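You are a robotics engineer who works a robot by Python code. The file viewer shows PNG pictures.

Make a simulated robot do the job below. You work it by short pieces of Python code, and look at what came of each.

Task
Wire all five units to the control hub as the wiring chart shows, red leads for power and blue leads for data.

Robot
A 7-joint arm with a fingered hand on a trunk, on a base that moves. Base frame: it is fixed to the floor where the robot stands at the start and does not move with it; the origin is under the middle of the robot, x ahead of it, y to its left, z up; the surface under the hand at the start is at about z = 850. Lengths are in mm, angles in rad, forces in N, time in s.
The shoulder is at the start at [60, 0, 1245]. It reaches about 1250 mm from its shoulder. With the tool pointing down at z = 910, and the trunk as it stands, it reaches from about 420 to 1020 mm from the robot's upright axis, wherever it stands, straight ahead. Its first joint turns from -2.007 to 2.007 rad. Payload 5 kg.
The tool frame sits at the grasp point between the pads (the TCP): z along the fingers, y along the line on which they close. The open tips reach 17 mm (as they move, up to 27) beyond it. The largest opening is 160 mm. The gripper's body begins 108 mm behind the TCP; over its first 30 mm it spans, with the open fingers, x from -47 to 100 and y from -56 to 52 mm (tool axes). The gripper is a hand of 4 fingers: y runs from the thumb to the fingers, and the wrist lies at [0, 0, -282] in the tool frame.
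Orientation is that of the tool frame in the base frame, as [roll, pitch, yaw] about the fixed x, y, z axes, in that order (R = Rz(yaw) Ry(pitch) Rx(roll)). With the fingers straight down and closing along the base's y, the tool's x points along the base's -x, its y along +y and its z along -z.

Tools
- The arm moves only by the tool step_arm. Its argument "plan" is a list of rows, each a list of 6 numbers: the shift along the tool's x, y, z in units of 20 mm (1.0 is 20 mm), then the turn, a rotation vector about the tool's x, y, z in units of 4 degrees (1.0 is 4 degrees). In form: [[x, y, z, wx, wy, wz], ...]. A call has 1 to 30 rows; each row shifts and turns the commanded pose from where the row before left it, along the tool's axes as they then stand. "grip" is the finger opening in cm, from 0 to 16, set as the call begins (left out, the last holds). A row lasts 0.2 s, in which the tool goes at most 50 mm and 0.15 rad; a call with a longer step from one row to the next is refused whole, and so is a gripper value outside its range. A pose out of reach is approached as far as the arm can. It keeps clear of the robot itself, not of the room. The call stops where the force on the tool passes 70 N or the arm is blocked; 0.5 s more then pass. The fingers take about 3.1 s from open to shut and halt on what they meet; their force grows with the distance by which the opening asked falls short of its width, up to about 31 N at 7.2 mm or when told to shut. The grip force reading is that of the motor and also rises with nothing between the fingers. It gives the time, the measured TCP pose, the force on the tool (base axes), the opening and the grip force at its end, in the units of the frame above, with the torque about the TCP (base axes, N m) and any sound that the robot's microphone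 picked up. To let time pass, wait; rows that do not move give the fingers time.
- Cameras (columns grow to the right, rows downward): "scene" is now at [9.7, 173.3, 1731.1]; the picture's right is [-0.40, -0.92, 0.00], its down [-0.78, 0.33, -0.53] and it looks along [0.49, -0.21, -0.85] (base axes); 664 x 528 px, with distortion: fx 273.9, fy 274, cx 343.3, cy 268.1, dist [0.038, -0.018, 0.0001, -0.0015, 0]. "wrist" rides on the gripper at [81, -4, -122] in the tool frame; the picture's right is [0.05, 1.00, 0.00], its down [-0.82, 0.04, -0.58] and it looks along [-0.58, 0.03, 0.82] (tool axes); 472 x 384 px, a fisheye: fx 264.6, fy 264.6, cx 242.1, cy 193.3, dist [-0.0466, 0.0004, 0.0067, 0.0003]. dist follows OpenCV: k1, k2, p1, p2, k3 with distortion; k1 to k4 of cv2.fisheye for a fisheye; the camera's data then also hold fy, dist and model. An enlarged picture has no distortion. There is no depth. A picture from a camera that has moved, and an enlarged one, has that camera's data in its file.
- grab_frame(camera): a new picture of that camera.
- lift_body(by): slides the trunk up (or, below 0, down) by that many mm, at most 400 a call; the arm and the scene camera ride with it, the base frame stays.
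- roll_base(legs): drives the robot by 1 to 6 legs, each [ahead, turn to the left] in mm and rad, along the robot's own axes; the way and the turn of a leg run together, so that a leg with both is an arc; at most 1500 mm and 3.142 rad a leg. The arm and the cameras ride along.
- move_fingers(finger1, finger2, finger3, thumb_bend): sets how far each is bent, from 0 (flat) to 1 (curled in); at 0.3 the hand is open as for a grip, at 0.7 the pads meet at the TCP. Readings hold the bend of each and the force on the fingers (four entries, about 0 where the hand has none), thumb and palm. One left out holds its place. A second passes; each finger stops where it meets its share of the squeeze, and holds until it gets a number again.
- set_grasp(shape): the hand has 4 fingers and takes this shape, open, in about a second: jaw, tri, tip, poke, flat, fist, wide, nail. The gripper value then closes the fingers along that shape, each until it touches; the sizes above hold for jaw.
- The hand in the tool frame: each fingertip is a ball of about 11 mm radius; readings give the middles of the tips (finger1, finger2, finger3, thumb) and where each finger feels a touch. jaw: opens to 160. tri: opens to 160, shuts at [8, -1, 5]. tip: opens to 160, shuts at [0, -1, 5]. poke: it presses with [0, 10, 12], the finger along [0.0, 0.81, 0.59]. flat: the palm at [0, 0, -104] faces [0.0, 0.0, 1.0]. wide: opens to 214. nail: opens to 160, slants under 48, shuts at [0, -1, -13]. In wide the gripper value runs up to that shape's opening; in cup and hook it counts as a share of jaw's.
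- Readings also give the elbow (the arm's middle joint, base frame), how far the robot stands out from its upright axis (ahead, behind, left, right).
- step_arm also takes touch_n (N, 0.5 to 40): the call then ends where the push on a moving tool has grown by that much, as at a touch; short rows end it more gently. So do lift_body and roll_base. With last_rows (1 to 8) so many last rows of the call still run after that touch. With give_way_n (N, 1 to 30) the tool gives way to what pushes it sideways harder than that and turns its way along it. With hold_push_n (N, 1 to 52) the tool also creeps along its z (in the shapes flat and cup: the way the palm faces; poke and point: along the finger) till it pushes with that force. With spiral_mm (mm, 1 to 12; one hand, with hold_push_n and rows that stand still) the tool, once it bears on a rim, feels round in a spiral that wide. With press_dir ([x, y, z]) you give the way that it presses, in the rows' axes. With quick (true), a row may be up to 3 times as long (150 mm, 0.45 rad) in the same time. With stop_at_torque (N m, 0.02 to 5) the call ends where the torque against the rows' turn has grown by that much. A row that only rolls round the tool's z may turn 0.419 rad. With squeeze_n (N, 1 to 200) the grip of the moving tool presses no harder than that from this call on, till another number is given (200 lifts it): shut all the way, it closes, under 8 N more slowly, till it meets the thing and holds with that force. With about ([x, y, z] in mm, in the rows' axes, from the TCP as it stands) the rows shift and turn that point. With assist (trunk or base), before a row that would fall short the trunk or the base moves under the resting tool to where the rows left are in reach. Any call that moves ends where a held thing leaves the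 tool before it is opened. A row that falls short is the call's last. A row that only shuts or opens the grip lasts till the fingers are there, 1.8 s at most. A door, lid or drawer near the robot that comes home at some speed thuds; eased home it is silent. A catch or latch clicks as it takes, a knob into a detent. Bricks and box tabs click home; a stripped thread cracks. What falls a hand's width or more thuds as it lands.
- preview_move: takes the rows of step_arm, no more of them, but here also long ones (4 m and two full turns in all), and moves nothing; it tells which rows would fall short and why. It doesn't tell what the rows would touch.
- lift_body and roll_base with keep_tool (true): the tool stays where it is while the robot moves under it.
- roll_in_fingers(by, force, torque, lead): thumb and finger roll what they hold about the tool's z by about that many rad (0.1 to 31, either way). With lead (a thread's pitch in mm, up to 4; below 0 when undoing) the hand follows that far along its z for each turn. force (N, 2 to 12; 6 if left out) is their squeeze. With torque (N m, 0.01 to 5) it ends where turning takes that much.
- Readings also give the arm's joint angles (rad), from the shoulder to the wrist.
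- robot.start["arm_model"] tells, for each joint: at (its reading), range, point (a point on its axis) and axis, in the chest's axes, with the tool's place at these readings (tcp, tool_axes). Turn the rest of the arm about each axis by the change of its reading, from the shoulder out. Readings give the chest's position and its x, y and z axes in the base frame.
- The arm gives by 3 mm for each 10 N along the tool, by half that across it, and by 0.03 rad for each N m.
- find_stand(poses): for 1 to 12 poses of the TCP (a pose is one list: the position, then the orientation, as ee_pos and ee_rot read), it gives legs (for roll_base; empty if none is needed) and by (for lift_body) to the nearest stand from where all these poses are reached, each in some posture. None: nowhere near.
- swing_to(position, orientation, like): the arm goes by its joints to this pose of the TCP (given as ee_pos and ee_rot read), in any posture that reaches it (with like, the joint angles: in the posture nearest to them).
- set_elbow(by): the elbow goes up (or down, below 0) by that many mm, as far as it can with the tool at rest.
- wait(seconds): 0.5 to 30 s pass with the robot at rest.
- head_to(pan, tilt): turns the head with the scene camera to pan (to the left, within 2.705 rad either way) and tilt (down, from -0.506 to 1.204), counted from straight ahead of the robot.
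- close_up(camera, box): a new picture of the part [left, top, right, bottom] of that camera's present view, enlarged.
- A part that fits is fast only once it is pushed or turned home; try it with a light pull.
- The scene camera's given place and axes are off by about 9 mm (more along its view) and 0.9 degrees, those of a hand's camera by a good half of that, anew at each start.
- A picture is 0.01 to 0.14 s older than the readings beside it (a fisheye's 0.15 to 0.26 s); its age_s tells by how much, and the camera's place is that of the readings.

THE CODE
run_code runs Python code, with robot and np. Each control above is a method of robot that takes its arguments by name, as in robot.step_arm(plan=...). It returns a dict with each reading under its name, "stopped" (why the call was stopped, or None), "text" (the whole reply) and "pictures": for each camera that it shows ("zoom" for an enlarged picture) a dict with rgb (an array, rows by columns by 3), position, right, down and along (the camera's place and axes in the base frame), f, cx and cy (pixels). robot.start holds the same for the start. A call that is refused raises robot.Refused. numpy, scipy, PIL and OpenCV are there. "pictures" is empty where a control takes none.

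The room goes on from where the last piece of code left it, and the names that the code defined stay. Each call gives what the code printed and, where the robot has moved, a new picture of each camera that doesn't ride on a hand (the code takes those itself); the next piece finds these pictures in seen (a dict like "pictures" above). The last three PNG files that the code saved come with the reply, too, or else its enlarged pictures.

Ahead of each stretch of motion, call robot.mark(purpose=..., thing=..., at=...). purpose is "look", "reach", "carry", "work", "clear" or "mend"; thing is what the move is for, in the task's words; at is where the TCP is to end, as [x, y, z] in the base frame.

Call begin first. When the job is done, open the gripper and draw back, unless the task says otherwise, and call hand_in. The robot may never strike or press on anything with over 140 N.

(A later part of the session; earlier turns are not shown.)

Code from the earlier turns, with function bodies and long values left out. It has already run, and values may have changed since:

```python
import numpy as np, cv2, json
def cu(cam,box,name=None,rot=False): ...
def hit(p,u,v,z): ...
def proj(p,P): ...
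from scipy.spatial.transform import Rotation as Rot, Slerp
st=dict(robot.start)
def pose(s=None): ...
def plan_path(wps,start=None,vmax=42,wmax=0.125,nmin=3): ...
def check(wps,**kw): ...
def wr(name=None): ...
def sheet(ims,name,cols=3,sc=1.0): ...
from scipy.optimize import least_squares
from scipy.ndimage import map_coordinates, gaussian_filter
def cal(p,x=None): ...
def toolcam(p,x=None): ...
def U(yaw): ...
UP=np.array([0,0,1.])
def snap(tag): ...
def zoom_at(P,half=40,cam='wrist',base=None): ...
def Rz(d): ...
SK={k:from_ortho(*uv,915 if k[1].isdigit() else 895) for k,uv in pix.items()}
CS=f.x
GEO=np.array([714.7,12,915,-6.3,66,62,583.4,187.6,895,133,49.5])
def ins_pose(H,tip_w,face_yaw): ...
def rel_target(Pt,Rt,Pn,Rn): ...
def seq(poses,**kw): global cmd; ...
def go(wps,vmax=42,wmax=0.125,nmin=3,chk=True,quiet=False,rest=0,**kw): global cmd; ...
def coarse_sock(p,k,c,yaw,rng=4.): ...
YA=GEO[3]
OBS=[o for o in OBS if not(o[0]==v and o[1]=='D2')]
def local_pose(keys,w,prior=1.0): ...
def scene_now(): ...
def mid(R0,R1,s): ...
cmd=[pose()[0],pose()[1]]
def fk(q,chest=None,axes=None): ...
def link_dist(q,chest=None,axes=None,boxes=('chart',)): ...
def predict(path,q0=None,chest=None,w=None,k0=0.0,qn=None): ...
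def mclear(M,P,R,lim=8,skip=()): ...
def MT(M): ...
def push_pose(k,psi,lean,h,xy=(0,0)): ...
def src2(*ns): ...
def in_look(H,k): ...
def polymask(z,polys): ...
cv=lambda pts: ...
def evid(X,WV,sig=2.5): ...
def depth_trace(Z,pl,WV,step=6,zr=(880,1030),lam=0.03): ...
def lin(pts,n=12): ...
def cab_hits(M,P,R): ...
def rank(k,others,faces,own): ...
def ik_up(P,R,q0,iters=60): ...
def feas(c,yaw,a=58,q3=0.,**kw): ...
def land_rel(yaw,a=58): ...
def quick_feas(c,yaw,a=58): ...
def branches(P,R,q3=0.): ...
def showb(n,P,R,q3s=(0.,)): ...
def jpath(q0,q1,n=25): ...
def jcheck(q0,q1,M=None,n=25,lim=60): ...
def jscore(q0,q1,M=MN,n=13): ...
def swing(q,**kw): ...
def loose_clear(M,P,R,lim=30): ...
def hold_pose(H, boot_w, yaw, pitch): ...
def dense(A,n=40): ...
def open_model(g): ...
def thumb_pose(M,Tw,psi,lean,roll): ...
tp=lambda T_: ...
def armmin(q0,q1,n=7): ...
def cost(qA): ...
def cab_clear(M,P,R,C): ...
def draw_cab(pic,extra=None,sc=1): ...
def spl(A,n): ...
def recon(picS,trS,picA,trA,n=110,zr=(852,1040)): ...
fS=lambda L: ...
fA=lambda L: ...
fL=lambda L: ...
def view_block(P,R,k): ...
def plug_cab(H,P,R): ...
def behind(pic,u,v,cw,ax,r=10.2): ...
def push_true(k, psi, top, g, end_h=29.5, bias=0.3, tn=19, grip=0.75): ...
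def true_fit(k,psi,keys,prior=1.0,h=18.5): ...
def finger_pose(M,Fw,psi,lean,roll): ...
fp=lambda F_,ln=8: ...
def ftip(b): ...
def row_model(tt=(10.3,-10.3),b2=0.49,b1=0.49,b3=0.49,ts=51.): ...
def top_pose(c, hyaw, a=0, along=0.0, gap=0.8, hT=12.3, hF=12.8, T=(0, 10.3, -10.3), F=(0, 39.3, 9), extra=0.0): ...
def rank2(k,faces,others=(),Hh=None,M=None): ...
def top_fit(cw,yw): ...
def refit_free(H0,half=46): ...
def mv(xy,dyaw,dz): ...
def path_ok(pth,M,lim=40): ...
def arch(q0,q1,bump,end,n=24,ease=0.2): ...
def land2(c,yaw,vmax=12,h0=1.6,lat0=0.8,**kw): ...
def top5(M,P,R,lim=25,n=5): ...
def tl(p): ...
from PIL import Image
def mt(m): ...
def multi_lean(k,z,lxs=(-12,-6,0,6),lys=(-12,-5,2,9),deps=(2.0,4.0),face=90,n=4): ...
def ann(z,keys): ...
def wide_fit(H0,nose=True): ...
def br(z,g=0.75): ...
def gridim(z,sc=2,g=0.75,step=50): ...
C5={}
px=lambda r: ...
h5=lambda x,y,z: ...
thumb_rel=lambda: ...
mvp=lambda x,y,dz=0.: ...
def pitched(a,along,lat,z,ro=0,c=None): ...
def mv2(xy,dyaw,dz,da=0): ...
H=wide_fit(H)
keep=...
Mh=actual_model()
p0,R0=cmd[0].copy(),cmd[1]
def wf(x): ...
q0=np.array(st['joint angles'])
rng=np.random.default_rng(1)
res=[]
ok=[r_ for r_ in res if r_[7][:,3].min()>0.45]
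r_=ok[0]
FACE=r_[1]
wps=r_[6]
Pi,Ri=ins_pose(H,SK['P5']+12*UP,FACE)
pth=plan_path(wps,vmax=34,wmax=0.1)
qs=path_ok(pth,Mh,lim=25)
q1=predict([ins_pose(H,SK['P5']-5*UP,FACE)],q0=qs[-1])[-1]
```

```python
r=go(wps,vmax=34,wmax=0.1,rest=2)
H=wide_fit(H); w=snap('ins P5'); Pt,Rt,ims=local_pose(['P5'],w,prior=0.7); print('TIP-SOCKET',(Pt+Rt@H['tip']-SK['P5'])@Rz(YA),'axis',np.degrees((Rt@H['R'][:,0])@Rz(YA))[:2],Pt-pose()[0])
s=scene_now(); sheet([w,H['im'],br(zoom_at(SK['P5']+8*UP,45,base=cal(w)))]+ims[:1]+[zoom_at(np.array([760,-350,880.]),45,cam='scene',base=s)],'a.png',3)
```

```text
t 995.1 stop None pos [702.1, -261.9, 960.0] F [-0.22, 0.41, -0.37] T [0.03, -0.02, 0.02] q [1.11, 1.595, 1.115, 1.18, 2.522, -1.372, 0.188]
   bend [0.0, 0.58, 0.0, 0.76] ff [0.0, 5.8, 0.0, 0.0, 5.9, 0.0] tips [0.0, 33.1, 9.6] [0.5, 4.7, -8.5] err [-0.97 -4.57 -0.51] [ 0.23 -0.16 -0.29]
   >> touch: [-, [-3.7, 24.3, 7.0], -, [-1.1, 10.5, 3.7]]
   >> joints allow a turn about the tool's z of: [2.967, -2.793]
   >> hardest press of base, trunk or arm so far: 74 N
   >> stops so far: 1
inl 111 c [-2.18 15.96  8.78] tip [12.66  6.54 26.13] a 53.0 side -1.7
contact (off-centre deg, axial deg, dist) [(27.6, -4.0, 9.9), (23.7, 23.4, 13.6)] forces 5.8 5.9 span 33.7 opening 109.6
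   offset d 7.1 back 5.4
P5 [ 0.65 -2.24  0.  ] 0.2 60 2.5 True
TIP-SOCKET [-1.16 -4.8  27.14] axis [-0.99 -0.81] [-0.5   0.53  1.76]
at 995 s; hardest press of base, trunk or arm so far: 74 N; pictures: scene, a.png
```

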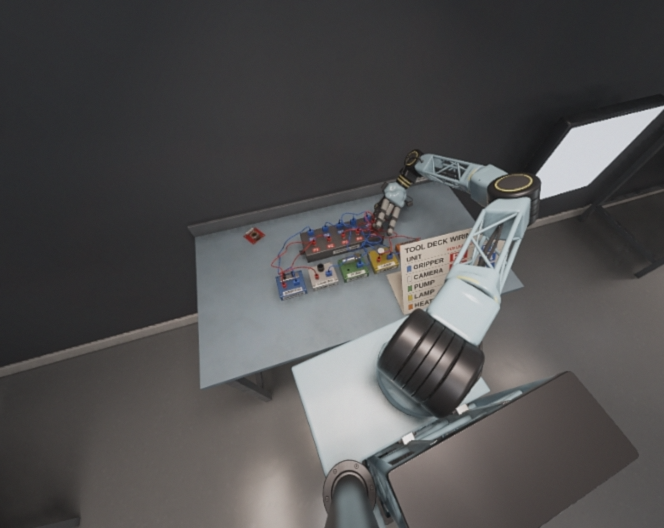

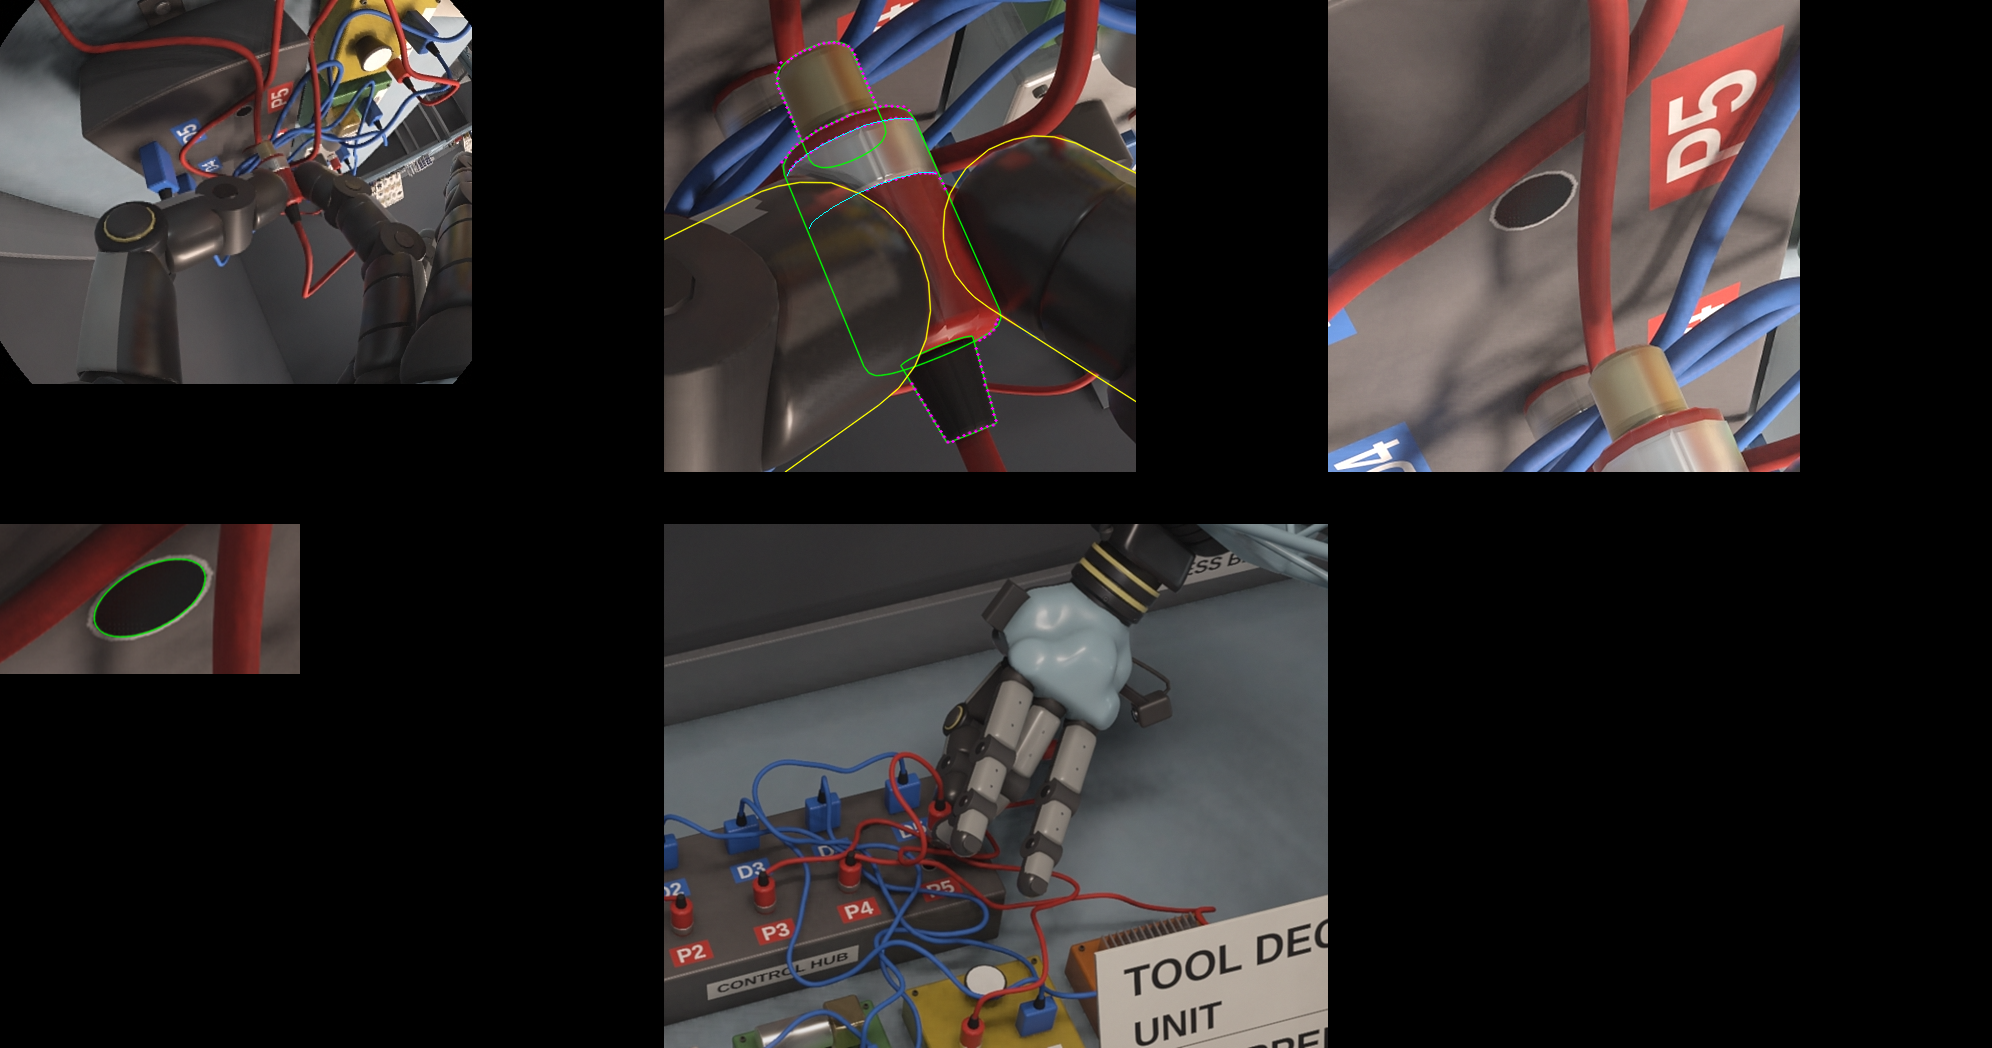

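```python
wB=w; zwB=cu('wrist',[170,20,370,220]); zsB=zoom_at(SK['P5']+np.array([0,-8,25.]),17,cam='scene',base=s)
Image.fromarray(gridim(zwB)).save('a.png'); Image.fromarray(gridim(zsB)).save('b.png')
print(proj(cal(zwB),SK['P5'])*2,proj(cal(zsB,CS),SK['P5'])*2,(cal(zwB)['position']-SK['P5'])@Rz(YA))
Image.fromarray(cv2.resize(br(w),None,fx=2.2,fy=2.2,interpolation=cv2.INTER_CUBIC)).save('c.png')
```

```text
[[335.75 544.22]] [[630.08 658.92]] [  20.43 -146.02   82.37]
at 995 s; hardest press of base, trunk or arm so far: 74 N; pictures: a.png, b.png, c.png
```

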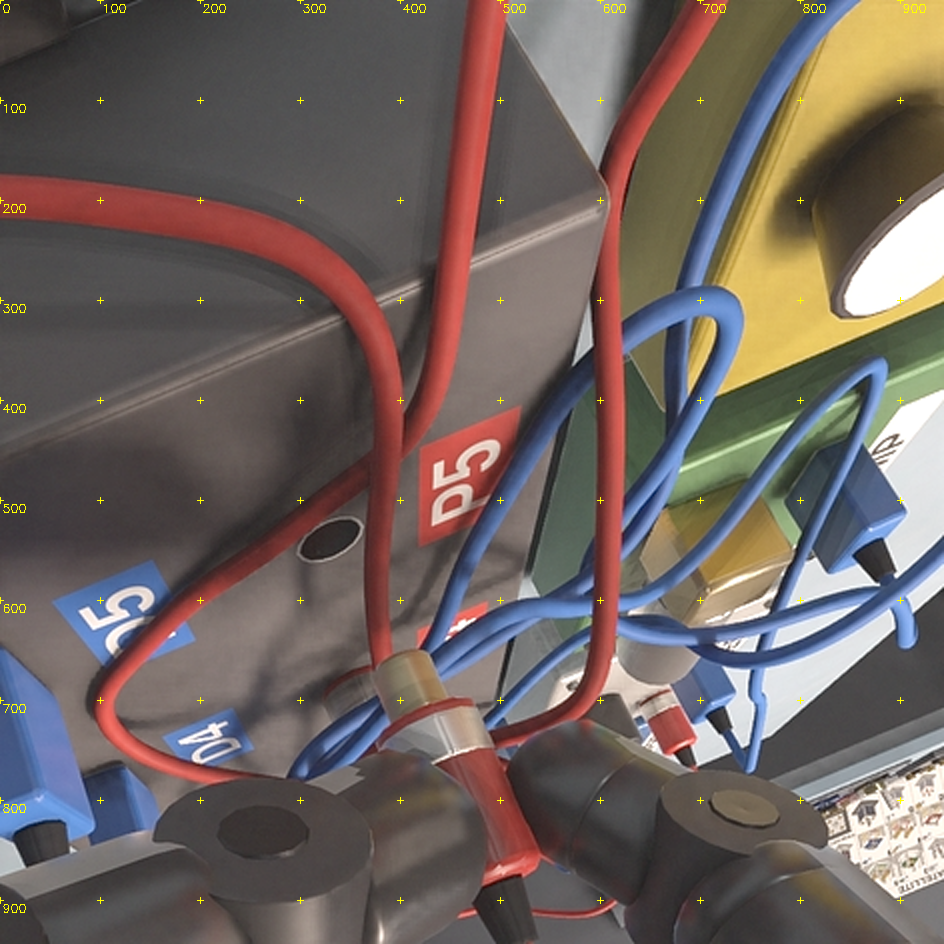

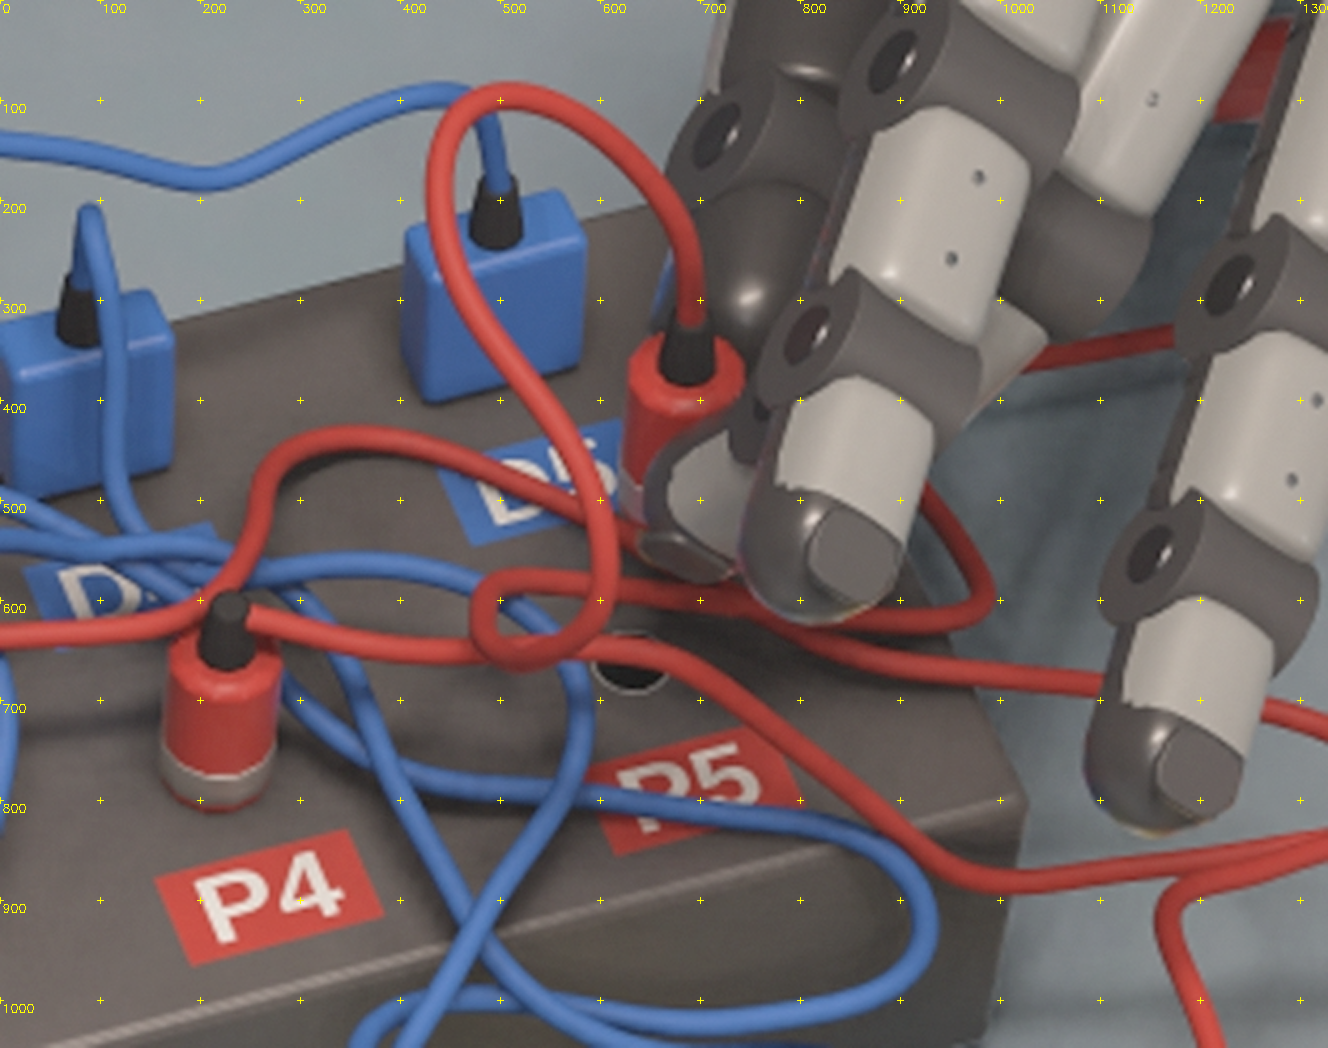

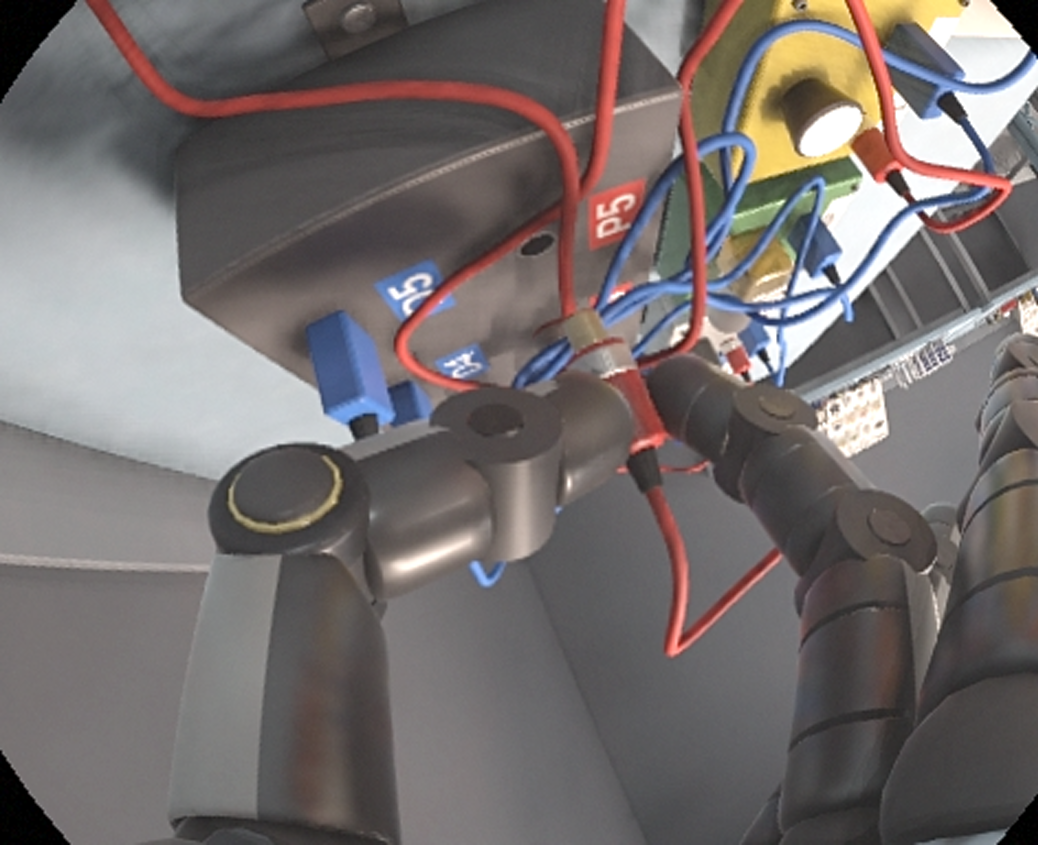

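```python
qW=cal(zwB); qS=cal(zsB,CS); oW=np.array([330,541])/2-proj(qW,SK['P5'])[0]; oS=np.array([631,663])/2-proj(qS,SK['P5'])[0]
TR3={'own':([(540,578),(620,592),(720,605),(820,620),(900,622),(970,610),(985,580),(930,490)],[(400,760),(385,700),(380,660),(376,560),(380,480),(388,400),(372,325),(320,262),(230,220),(120,200),(0,195)]),
     'RL':([(270,480),(310,445),(380,437),(470,465),(570,510),(640,550),(740,605),(850,655),(960,677),(1090,685)],[(270,780),(170,765),(105,715),(135,655),(210,585),(300,515),(370,465),(425,405),(448,300),(468,150),(487,0)]),
     'RH':([(255,615),(330,638),(430,653),(560,650),(650,655),(720,695),(810,770),(900,850),(970,880),(1060,877)],[(480,740),(560,722),(600,670),(607,560),(608,400),(607,270),(615,170),(660,80),(710,0)])}
C6={}
for k,(ts,tw) in TR3.items():
    C,e=recon(qS,np.array(ts)/2-oS,qW,np.array(tw)/2-oW,n=45,zr=(885,975)); C6[k]=C; rel=(C-SK['P5'])@Rz(YA)
    i=np.argmin(np.linalg.norm(rel[:,:2],axis=1)); print(k,'err %.1f'%e,'closest',rel[i].round(0),[tuple(int(v) for v in p.round()) for p in rel[::3]])
P,R=pose(); print('tips',((P+np.array(st['fingertips'])@R.T-SK['P5'])@Rz(YA)).round())
```

```text
own err 1.4 closest [-1.  2. 18.] [(1, 16, 25), (0, 10, 22), (-1, 4, 19), (-2, -2, 17), (-3, -8, 15), (-4, -15, 12), (-5, -21, 10), (-7, -27, 8), (-8, -33, 7), (-9, -39, 6), (-10, -45, 4), (1, -56, -8), (8, -61, -9), (18, -65, -12), (27, -65, -15)]
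RL err 1.3 closest [ 11. -13.   3.] [(39, 44, 15), (46, 34, 12), (51, 23, 4), (46, 15, 3), (40, 8, 2), (33, 2, 2), (25, -4, 2), (16, -9, 3), (8, -15, 3), (0, -20, 4), (-8, -26, 5), (-14, -32, 5), (-18, -40, 4), (-20, -49, 1), (-22, -59, -1)]
RH err 2.1 closest [-29.  14.  41.] [(0, 61, 34), (-6, 54, 34), (-11, 47, 34), (-15, 39, 34), (-20, 32, 37), (-24, 24, 40), (-27, 16, 41), (-32, 9, 40), (-36, 2, 35), (-38, -5, 26), (-40, -12, 17), (-44, -18, 9), (-46, -26, 0), (-47, -35, -8), (-49, -44, -11)]
tips [[-105.  -29.   91.]
 [ -17.   -4.   55.]
 [ -84.   15.  127.]
 [  13.  -20.   56.]]
at 995 s; hardest press of base, trunk or arm so far: 74 N; pictures: none, as the robot has not moved
```

```python
qn=np.array(st['joint angles']); CABX=np.vstack(keep+[C5[k] for k in ('B4','B2')]+[C6['RH'],C6['RL']]+[C5['B3'][C5['B3'][:,2]>911]])
for f in (-121,-130,-137,-145):
    for xy in ((-13,-3,3),(20,-2,2),(0,0,-5)):
        Pq,Rq=ins_pose(H,h5(*xy),f); print(f,xy,mclear(MT(Mh),Pq,Rq,lim=20),cab_hits(Mh,Pq,Rq))
    for q3 in (1.1,1.3,1.5):
        q_=qn.copy(); q_[2]=q3; b,e=ik_up(Pq,Rq,q_,120); print('     ',q3,b.round(2),round(e,1),{k_:v_ for k_,v_ in link_dist(b,boxes=('chart','wall')).items() if v_<170})
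```

```text
-121 (-13, -3, 3) {'f2/hub': 19.1} {'f2': -7}
-121 (20, -2, 2) {'f2/hub': 18.1, 'thumb/hub': 19.7, 'thumb/plugD5': 4.4, 'thumb/bootD5': 12.0} {}
-121 (0, 0, -5) {'f2/hub': 11.1, 'thumb/hub': 12.7, 'thumb/plugD5': 11.0} {'f2': 1}
      1.1 [ 1.1   1.64  1.1   1.15  2.52 -1.35  0.14] 0.0 {'fore/chart': 148}
      1.3 [ 1.15  1.75  1.3   1.15  2.3  -1.44  0.25] 0.0 {'elbow/chart': 161, 'fore/chart': 107}
      1.5 [ 1.17  1.88  1.5   1.15  2.1  -1.55  0.33] 0.0 {'elbow/chart': 142, 'fore/chart': 64}
-130 (-13, -3, 3) {'f2/hub': 19.1} {'f2': -8}
-130 (20, -2, 2) {'f2/hub': 18.1, 'thumb/hub': 19.7, 'thumb/plugD5': 9.3, 'thumb/bootD5': 17.1} {}
-130 (0, 0, -5) {'f2/hub': 11.1, 'thumb/hub': 12.7, 'thumb/plugD5': 19.1} {'f2': -2}
      1.1 [ 1.17  1.63  1.1   1.25  2.53 -1.21  0.26] 0.0 {'fore/chart': 137}
      1.3 [ 1.23  1.76  1.3   1.25  2.3  -1.32  0.38] 0.0 {'fore/chart': 95}
      1.5 [ 1.25  1.9   1.5   1.25  2.08 -1.44  0.46] 0.0 {'elbow/chart': 167, 'fore/chart': 52}
-137 (-13, -3, 3) {'f2/hub': 19.1} {'f2': -9}
-137 (20, -2, 2) {'f2/hub': 18.1, 'thumb/hub': 19.7, 'thumb/plugD5': 13.1} {}
-137 (0, 0, -5) {'f2/hub': 11.1, 'thumb/hub': 12.7} {'f2': -4}
      1.1 [ 1.23  1.62  1.1   1.33  2.53 -1.11  0.35] 0.0 {'fore/chart': 126}
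      1.3 [ 1.29  1.76  1.3   1.33  2.28 -1.22  0.48] 0.0 {'fore/chart': 85}
      1.5 [ 1.31  1.91  1.5   1.33  2.06 -1.35  0.58] 0.0 {'fore/chart': 42}
-145 (-13, -3, 3) {'f2/hub': 19.1} {'f2': -10}
-145 (20, -2, 2) {'f2/hub': 18.1, 'thumb/hub': 19.7, 'thumb/plugD5': 17.2} {}
-145 (0, 0, -5) {'f2/hub': 11.1, 'thumb/hub': 12.7} {'f2': -6}
      1.1 [ 1.29  1.61  1.1   1.42  2.52 -0.98  0.46] 0.0 {'fore/chart': 114}
      1.3 [ 1.35  1.77  1.3   1.42  2.24 -1.11  0.61] 0.0 {'fore/chart': 74}
      1.5 [ 1.38  1.93  1.5   1.42  2.01 -1.26  0.71] 0.0 {'fore/chart': 32}
at 995 s; hardest press of base, trunk or arm so far: 74 N; pictures: none, as the robot has not moved
```

```python
FACE=-135
def nose_to(x,y,z,face=None):
    Pn,Rn=ins_pose(H,h5(x,y,z),FACE if face is None else face); return rel_target(Pt,Rt,Pn,Rn)
wps=[nose_to(-13,-5,26,-129),nose_to(-17,-4,18,-134),nose_to(-17,-4,8)]
pth=plan_path(wps,vmax=7,wmax=0.05); qs=path_ok(pth,Mh,lim=16)
robot.mark(purpose='work',thing='last red lead, push its own slack off hub socket P5',at=pth[-1][0].round().tolist())
r=seq(pth+[pth[-1]],touch_n=3); print(link_dist(np.array(st['joint angles']),boxes=('chart',)))
H=wide_fit(H); w=snap('ins P5'); Pt,Rt,ims=local_pose(['P5'],w,prior=0.7); print('TIP-SOCKET',(Pt+Rt@H['tip']-SK['P5'])@Rz(YA),'axis',np.degrees((Rt@H['R'][:,0])@Rz(YA))[:2],Pt-pose()[0])
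s=scene_now(); sheet([w,br(zoom_at(SK['P5']+8*UP,50,base=cal(w))),zoom_at(SK['P5']+np.array([0,-8,25.]),17,cam='scene',base=s)],'a.png',3)
```

```text
arm axis distances {} end q [ 1.24  1.59  1.09  1.37  2.53 -1.13  0.34] elbow [ 257. -461. 1346.]
  max dq 0.04 max step 5 mm 0.05 rad {}
t 997.3 stop None pos [681.7, -262.7, 942.5] F [-0.4, -0.2, -0.2] T [-0.02, 0.03, -0.01] q [1.264, 1.641, 1.147, 1.358, 2.463, -1.157, 0.368]
   bend [0.0, 0.58, 0.0, 0.76] ff [0.0, 5.6, 0.1, 0.0, 5.8, 0.1] tips [0.0, 33.1, 9.6] [0.5, 4.7, -8.5] err [-2.16 -4.47  1.  ] [ 0.1  -0.03 -0.19]
   >> touch: [-, [-3.0, 25.2, 8.4], -, [-0.9, 10.4, 3.1]]
   >> joints allow a turn about the tool's z of: [2.793, -2.443]
   >> hardest press of base, trunk or arm so far: 74 N
   >> stops so far: 1
{'upper/chart': 302, 'elbow/chart': 239, 'fore/chart': 124, 'wdrum/chart': 244}
inl 103 c [-2.52 16.06  9.5 ] tip [12.41  6.73 26.83] a 52.8 side -1.5
contact (off-centre deg, axial deg, dist) [(31.3, 2.2, 8.5), (22.9, 23.3, 13.0)] forces 5.6 5.8 span 33.7 opening 109.6
   offset d 7.7 back 5.7
P5 [-1.57 -5.73  0.  ] 0.37 44 1.31 True
TIP-SOCKET [-17.32  -2.54   9.18] axis [-0.46 -0.13] [0.6  1.23 1.67]
at 997 s; hardest press of base, trunk or arm so far: 74 N; pictures: scene, a.png
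```

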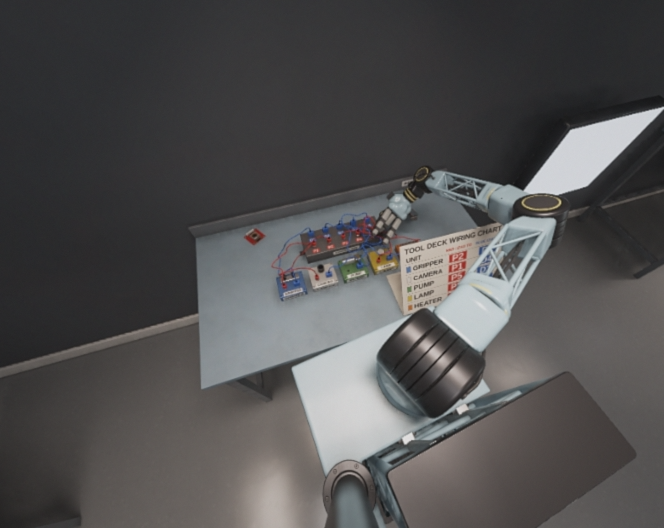

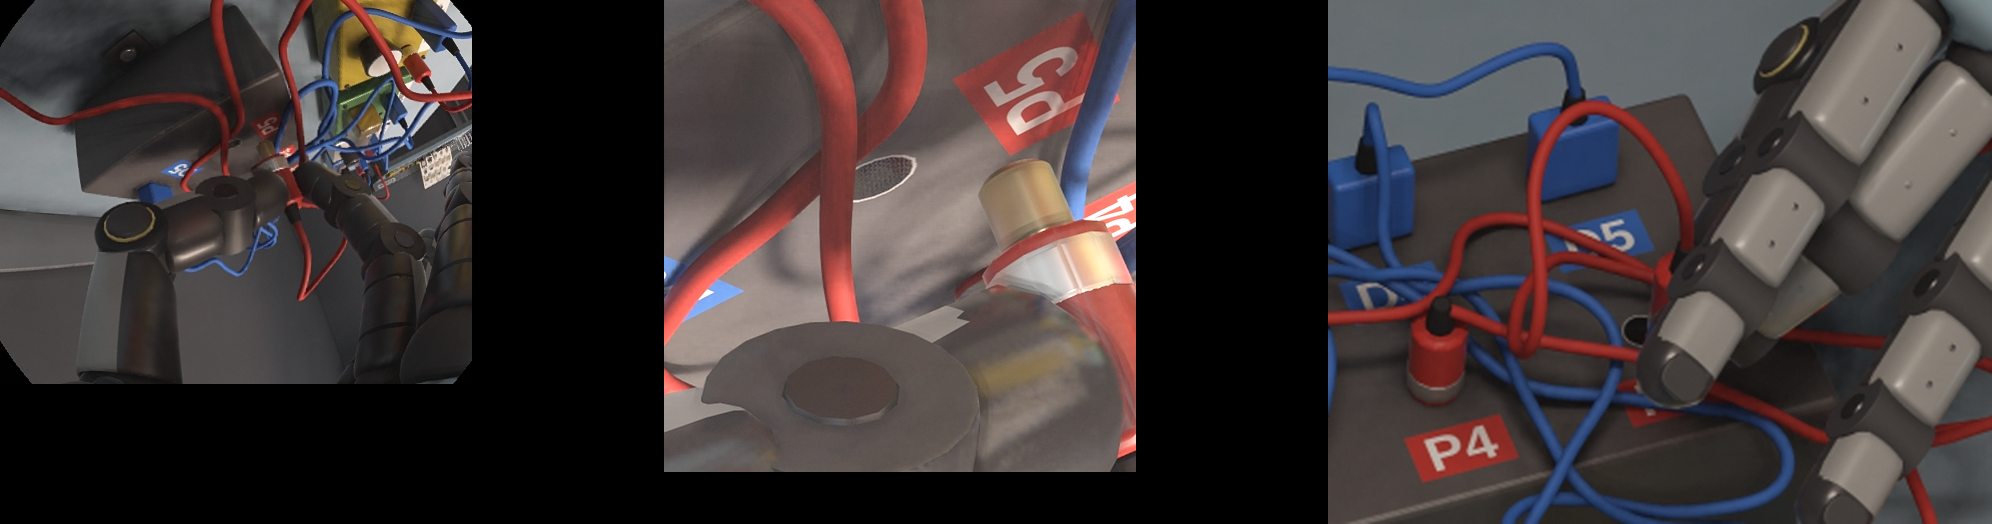

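```python
zwB=zoom_at(SK['P5']+8*UP,50,base=cal(w)); zsB=zoom_at(SK['P5']+np.array([0,-8,25.]),17,cam='scene',base=s); qW=cal(zwB); qS=cal(zsB,CS)
oW=np.array([214,178])-proj(qW,SK['P5'])[0]; oS=np.array([314,330])-proj(qS,SK['P5'])[0]; print(oW,oS)
C,e=recon(qS,np.array([(218,266),(235,257),(262,260),(295,268),(328,277)])-oS,qW,np.array([(185,400),(178,320),(172,250),(172,180),(176,110),(160,50),(125,8)])-oW,n=20,zr=(905,960)); print(e,((C-SK['P5'])@Rz(YA)).round()[::2].tolist())
for uv in ((178,320),(172,250),(172,180),(176,110),(160,50)):
    print(uv,[((hit(qW,uv[0]-oW[0],uv[1]-oW[1],SK['P5'][2]+h_)-SK['P5'])@Rz(YA)).round().tolist() for h_ in (5,12,20)])
```

```text
[ -4.79 -16.39] [1.09 0.79]
2.3063528759741647 [[21.0, 24.0, 15.0], [20.0, 21.0, 18.0], [19.0, 18.0, 19.0], [18.0, 14.0, 18.0], [16.0, 11.0, 18.0], [15.0, 8.0, 17.0], [14.0, 5.0, 16.0], [12.0, 1.0, 15.0], [11.0, -2.0, 14.0], [9.0, -5.0, 13.0]]
(178, 320) [[22.0, 34.0, 5.0], [15.0, 12.0, 12.0], [8.0, -13.0, 20.0]]
(172, 250) [[10.0, 4.0, 5.0], [5.0, -14.0, 12.0], [-1.0, -36.0, 20.0]]
(172, 180) [[1.0, -17.0, 5.0], [-3.0, -33.0, 12.0], [-7.0, -51.0, 20.0]]
(176, 110) [[-6.0, -33.0, 5.0], [-9.0, -47.0, 12.0], [-13.0, -63.0, 20.0]]
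(160, 50) [[-9.0, -45.0, 5.0], [-12.0, -58.0, 12.0], [-15.0, -72.0, 20.0]]
at 997 s; hardest press of base, trunk or arm so far: 74 N; pictures: 2650_zoom.png, 2651_zoom.png
```

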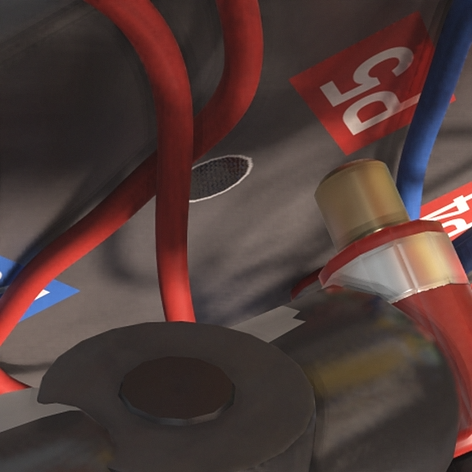

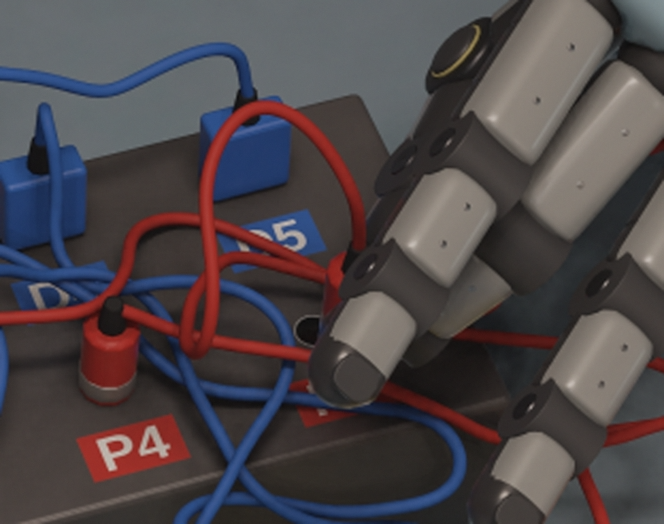

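```python
pts=[(-14,-2,6.5),(-9,-2,4.8),(-3,-2,4.5),(3,-2,4.5),(8,-2,4.5),(12,-2.5,4.5),(14,-3,4.5),(12,-2.5,4.7),(7,-1.5,5),(2.5,-0.5,5),(0,0,4.8),(0,0,4.8)]
pth=[nose_to(*p_) for p_ in pts]; path_ok(pth,Mh,lim=16)
r=seq(pth,touch_n=3)
H=wide_fit(H); w=snap('ins P5'); Pt,Rt,ims=local_pose(['P5'],w,prior=0.7); print('TIP-SOCKET',(Pt+Rt@H['tip']-SK['P5'])@Rz(YA),'axis',np.degrees((Rt@H['R'][:,0])@Rz(YA))[:2],Pt-pose()[0])
s=scene_now(); zsB=zoom_at(SK['P5']+np.array([0,-3,15.]),11,cam='scene',base=s); sheet([w,br(zoom_at(SK['P5']+8*UP,40,base=cal(w))),zsB]+ims,'a.png',3)
```

```text
arm axis distances {'fore/chart': (123, '1/12')} end q [ 1.23  1.65  1.15  1.31  2.46 -1.16  0.36] elbow [ 264. -454. 1324.]
  max dq 0.02 max step 6 mm 0.01 rad {'thumb/plugD5': (14.4, '7/12')}
t 1000.0 stop None pos [699.2, -261.2, 937.0] F [-0.1, -1.2, -0.2] T [-0.03, 0.01, -0.02] q [1.236, 1.653, 1.154, 1.318, 2.463, -1.155, 0.365]
   bend [0.0, 0.58, 0.0, 0.76] ff [0.1, 5.8, 0.0, 0.0, 5.9, 0.1] tips [0.0, 33.1, 9.6] [0.5, 4.7, -8.5] err [-1.93 -3.57 -0.19] [-0.19  0.07 -0.51]
   >> touch: [-, [-3.0, 24.9, 8.3], -, [-1.0, 10.1, 2.3]]
   >> joints allow a turn about the tool's z of: [2.793, -2.269]
   >> hardest press of base, trunk or arm so far: 74 N
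   >> stops so far: 1
inl 109 c [-2.38 15.97  9.19] tip [12.68  6.63 26.4 ] a 52.4 side -1.7
contact (off-centre deg, axial deg, dist) [(30.6, 2.4, 8.8), (23.5, 22.1, 12.2)] forces 5.8 5.9 span 33.7 opening 109.6
   offset d 7.5 back 5.5
P5 [0.27 0.73 0.  ] 0.35 60 1.71 True
TIP-SOCKET [ 0.14 -1.92  4.04] axis [-0.17 -0.71] [ 0.3  -1.05  2.07]
at 1000 s; hardest press of base, trunk or arm so far: 74 N; pictures: scene, a.png
```

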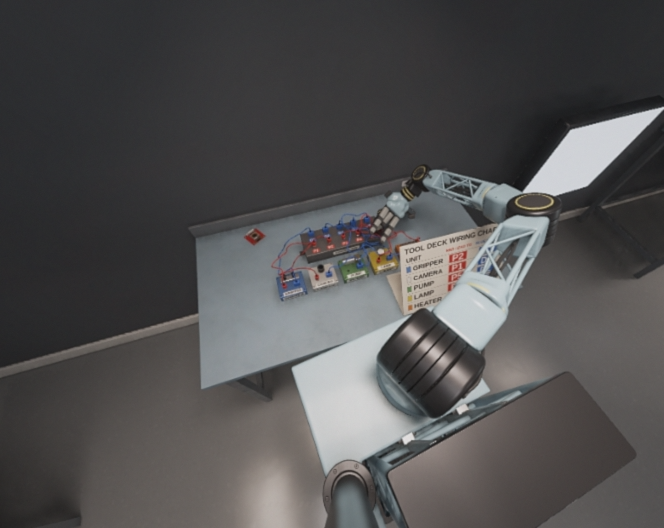

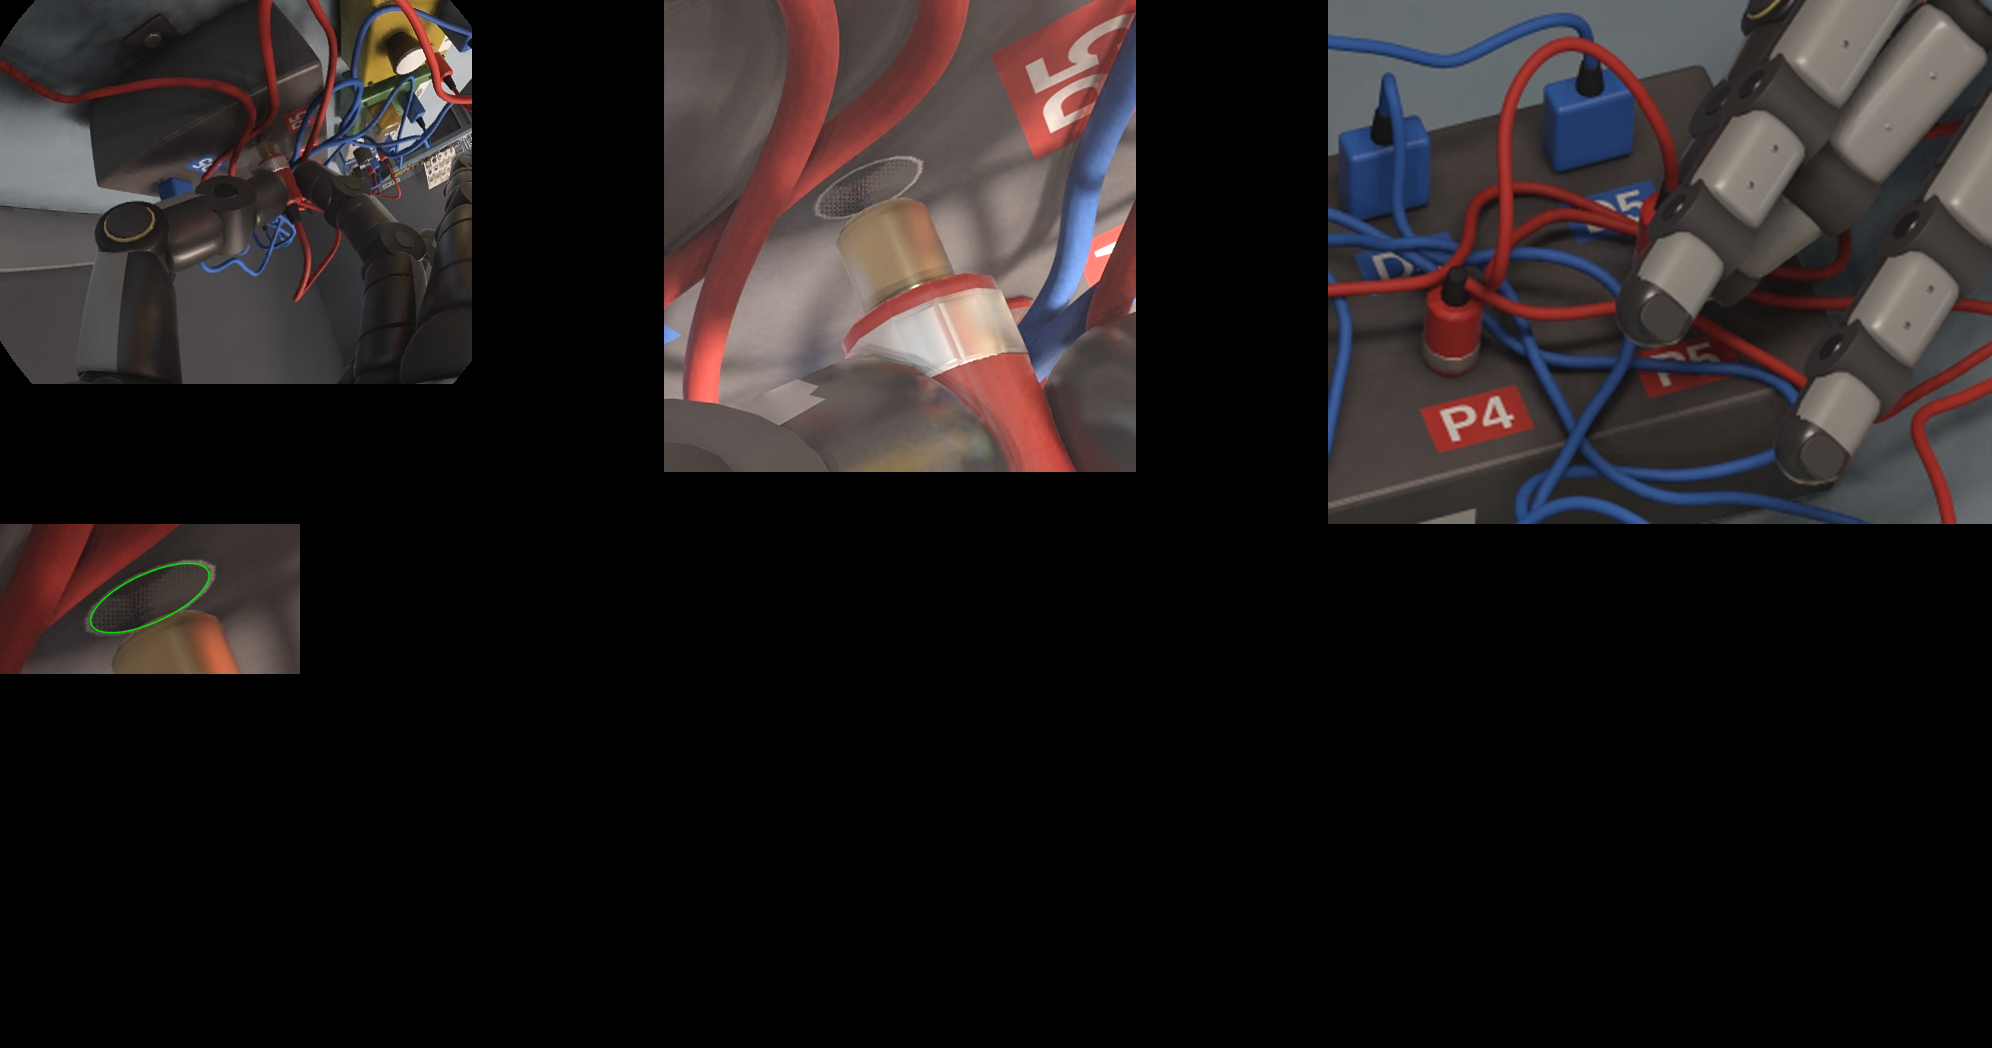

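```python
def ring_fit(z,k,uv,show=False):
    q=cal(z); g=gaussian_filter(np.asarray(z['rgb']).astype(float)[...,1:].mean(2),0.6); c=hit(q,uv[0],uv[1],SK[k][2]); x=np.r_[c[:2],5.6]
    cir=lambda x,a:proj(q,np.c_[x[0]+x[2]*np.cos(a),x[1]+x[2]*np.sin(a),np.full(len(a),SK[k][2])])
    A=np.linspace(0,2*np.pi,120,endpoint=False)
    for rng in (6,3,2.5):
        p=cir(x,A); tn=cir(x,A+0.01)-p; nn=np.c_[tn[:,1],-tn[:,0]]; nn/=np.linalg.norm(nn,axis=1)[:,None]; s_=np.arange(-rng-3,rng+3.01,0.25); E=[]; ids=[]
        for i in range(len(A)):
            pr=map_coordinates(g,[p[i,1]+s_*nn[i,1],p[i,0]+s_*nn[i,0]],order=1); rid=pr[12:-12]-np.maximum(pr[:-24],pr[24:]); j=np.argmax(rid)
            if rid[j]>4 and 0<j<len(rid)-1:
                j2=j+12; sl=slice(j2-8,j2+9); wt=np.clip(pr[sl]-max(pr[j],pr[j+24]),0,None); E.append(p[i]+nn[i]*(s_[sl]@wt/wt.sum())); ids.append(i)
        E=np.array(E); f=least_squares(lambda x:((cir(x,A[ids])-E)*nn[ids]).sum(1),x,loss='soft_l1',f_scale=0.4); x=f.x
    c=np.r_[x[:2],SK[k][2]]; D=np.linalg.norm(c-q['position']); Dsk=np.linalg.norm(SK[k]-q['position'])
    return dict(r=x[2],ang=x[2]/D,rsk=x[2]/D*Dsk,n=len(E),rms=np.median(abs(f.fun)),D=Dsk,dirv=(c-q['position'])/D,q=q)
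for v_,k_,z_,uv_ in OBS[-40:]:
    if k_[0]=='P' or k_[1]=='p':
        try: o=ring_fit(z_,k_,uv_); print(v_,k_,'r at read distance %.3f'%o['rsk'],'D %.0f'%o['D'],'elev %.0f'%np.degrees(-np.arcsin(o['dirv'][2])),o['n'],round(o['rms'],2))
        except Exception as e: print(v_,k_,e)
```

```text
W34 Hp r at read distance 5.737 D 169 elev 35 111 0.29
W36 Gp r at read distance 5.793 D 158 elev 27 118 0.39
W37 Cp r at read distance 5.651 D 159 elev 29 86 0.39
W38 Cp r at read distance 5.649 D 159 elev 29 83 0.42
W39 P1 r at read distance 5.731 D 160 elev 25 120 0.24
W40 P1 r at read distance 5.732 D 160 elev 25 120 0.23
W40 P2 r at read distance 5.777 D 219 elev 18 120 0.13
W41 P2 r at read distance 5.738 D 159 elev 25 120 0.2
W42 P2 r at read distance 5.739 D 159 elev 25 120 0.18
W43 P2 r at read distance 5.695 D 158 elev 25 89 0.2
W44 Hp r at read distance 5.776 D 159 elev 26 120 0.29
W45 P4 r at read distance 5.724 D 160 elev 27 120 0.24
W46 P4 r at read distance 5.724 D 160 elev 27 120 0.24
W46 P3 r at read distance 5.787 D 134 elev 34 120 0.29
W47 P3 r at read distance 5.701 D 135 elev 64 120 0.49
W47 P5 r at read distance 5.733 D 221 elev 33 120 0.17
W48 P3 r at read distance 5.674 D 112 elev 56 120 0.54
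W49 P3 r at read distance 5.772 D 128 elev 59 120 0.4
W50 P3 r at read distance 5.772 D 128 elev 59 120 0.43
W51 P3 r at read distance 5.681 D 124 elev 59 120 0.45
W52 P3 r at read distance 5.674 D 124 elev 59 120 0.45
W53 P3 r at read distance 5.699 D 124 elev 59 120 0.48
W54 P3 r at read distance 5.684 D 122 elev 58 120 0.47
W55 P3 r at read distance 5.628 D 138 elev 72 120 0.51
W56 P3 r at read distance 5.738 D 134 elev 66 118 0.5
W57 P3 r at read distance 5.770 D 155 elev 79 120 0.36
W58 Lp r at read distance 5.766 D 187 elev 24 120 0.17
W59 Lp r at read distance 5.701 D 155 elev 24 120 0.19
W64 P3 r at read distance 5.690 D 165 elev 34 120 0.28
W65 P3 r at read distance 5.690 D 165 elev 34 120 0.29
W66 Up r at read distance 5.734 D 216 elev 42 120 0.16
W67 Up r at read distance 5.739 D 208 elev 39 120 0.19
W68 Up r at read distance 5.789 D 205 elev 38 120 0.14
W70 P5 r at read distance 5.800 D 169 elev 30 120 0.24
W71 P5 r at read distance 5.737 D 162 elev 23 81 0.17
W72 P5 r at read distance 5.785 D 157 elev 22 115 0.25
at 1000 s; hardest press of base, trunk or arm so far: 74 N; pictures: none, as the robot has not moved
```

```python
def size_offset(H,k,n=3):
    out=[]; P,R=pose()
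    for i in range(n):
        w_=wr(); z_=zoom_at(SK[k],26+3*i,base=cal(w_)); c0,sco=coarse_sock(cal(z_),k,SK[k],GEO[3],4.); o=ring_fit(z_,k,proj(cal(z_),c0)[0]); q=o['q']; qt=toolcam(z_)
        A=np.stack([q['right'],q['down'],q['along']],1); At=np.stack([qt['right'],qt['down'],qt['along']],1)
        sk_t=np.array(qt['position'])+At@(A.T@o['dirv'])*5.735/o['ang']; out.append(R@(H['tip']-sk_t)); print('  r %.3f n %d'%(o['rsk'],o['n']),(out[-1]@Rz(YA)).round(2))
    return np.mean(out,0)
d5=size_offset(H,'P5'); H2=wide_fit(H); d5b=size_offset(H2,'P5',2); print('read-based',(pose()[0]+pose()[1]@H['tip']-SK['P5'])@Rz(YA))
```

```text
r 5.783 n 115 [ 0.27 -0.72  3.53]
  r 5.784 n 115 [ 0.28 -0.71  3.52]
  r 5.781 n 114 [ 0.27 -0.77  3.55]
inl 108 c [-2.38 15.95  9.18] tip [12.68  6.6  26.38] a 52.4 side -1.7
contact (off-centre deg, axial deg, dist) [(30.5, 2.4, 8.8), (23.5, 22.0, 12.2)] forces 5.8 5.9 span 33.7 opening 109.6
   offset d 7.5 back 5.5
  r 5.782 n 115 [ 0.3  -0.79  3.55]
  r 5.784 n 115 [ 0.31 -0.74  3.52]
read-based [-0.37 -0.97  1.99]
at 1000 s; hardest press of base, trunk or arm so far: 74 N; pictures: 2666_zoom.png, 2668_zoom.png, 2670_zoom.png
```

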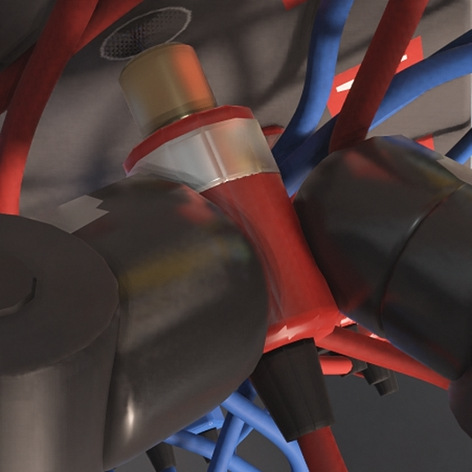

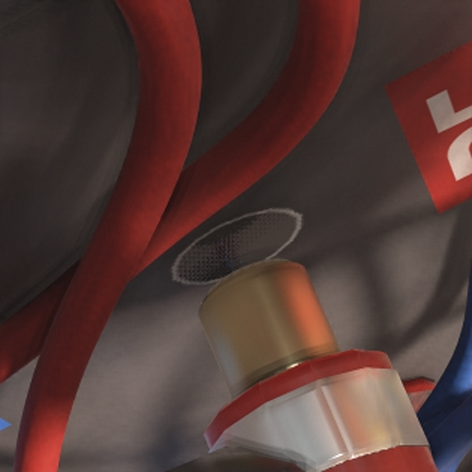

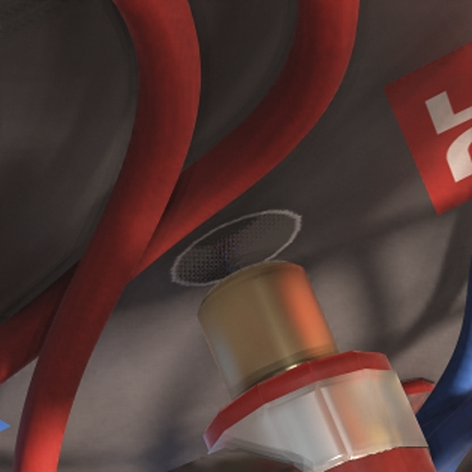

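```python
p0,Rc=cmd; e=Rz(YA)@np.array([-0.28,0.55,0])
robot.mark(purpose='work',thing='last red lead, plug into hub socket P5',at=(p0-8*UP).round().tolist())
z0=pose()[0][2]
r=seq([(p0+e-UP*h,Rc) for h in (1.2,2.2,3.1,4.0,4.9,5.8,6.7,7.6)],touch_n=2.2); print('went down',z0-pose()[0][2])
Hs=in_look(H,'P5')
```

```text
t 1001.9 stop stopped in row 7: the force on the tool changed by as much as was asked; the commanded pose now lies on the row's line, as far along as the tool got pos [699.7, -259.2, 933.1] F [0.9, -0.4, 0.0] T [0.01, -0.03, 0.02] q [1.236, 1.656, 1.15, 1.314, 2.459, -1.154, 0.363]
   bend [0.0, 0.58, 0.0, 0.76] ff [0.0, 5.5, 0.1, 0.0, 5.8, 0.0] tips [0.1, 31.8, 9.1] [0.5, 4.7, -8.5] err [0. 0. 0.] [-0.13  0.13 -0.44]
   >> touch: [-, [-3.0, 24.6, 8.4], -, [-1.6, 9.9, 3.4]]
   >> joints allow a turn about the tool's z of: [2.793, -2.269]
   >> hardest press of base, trunk or arm so far: 74 N
   >> stops so far: 1
   >> stopped in row 7: the force on the tool changed by as much as was asked; the commanded pose now lies on the row's line, as far along as the tool got
went down 3.8999999999999773
inl 82 c [-2.16 15.65  8.58] tip [13.35  6.37 25.41] a 51.0 side -1.9
contact (off-centre deg, axial deg, dist) [(35.5, 2.0, 7.9), (27.3, 21.6, 13.2)] forces 5.5 5.8 span 32.3 opening 109.6
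   offset d 7.2 back 5.1
tip rel socket [-0.25 -0.09 -1.68] lean deg [1.28 1.85]
at 1002 s; hardest press of base, trunk or arm so far: 74 N; pictures: scene, a.png
```

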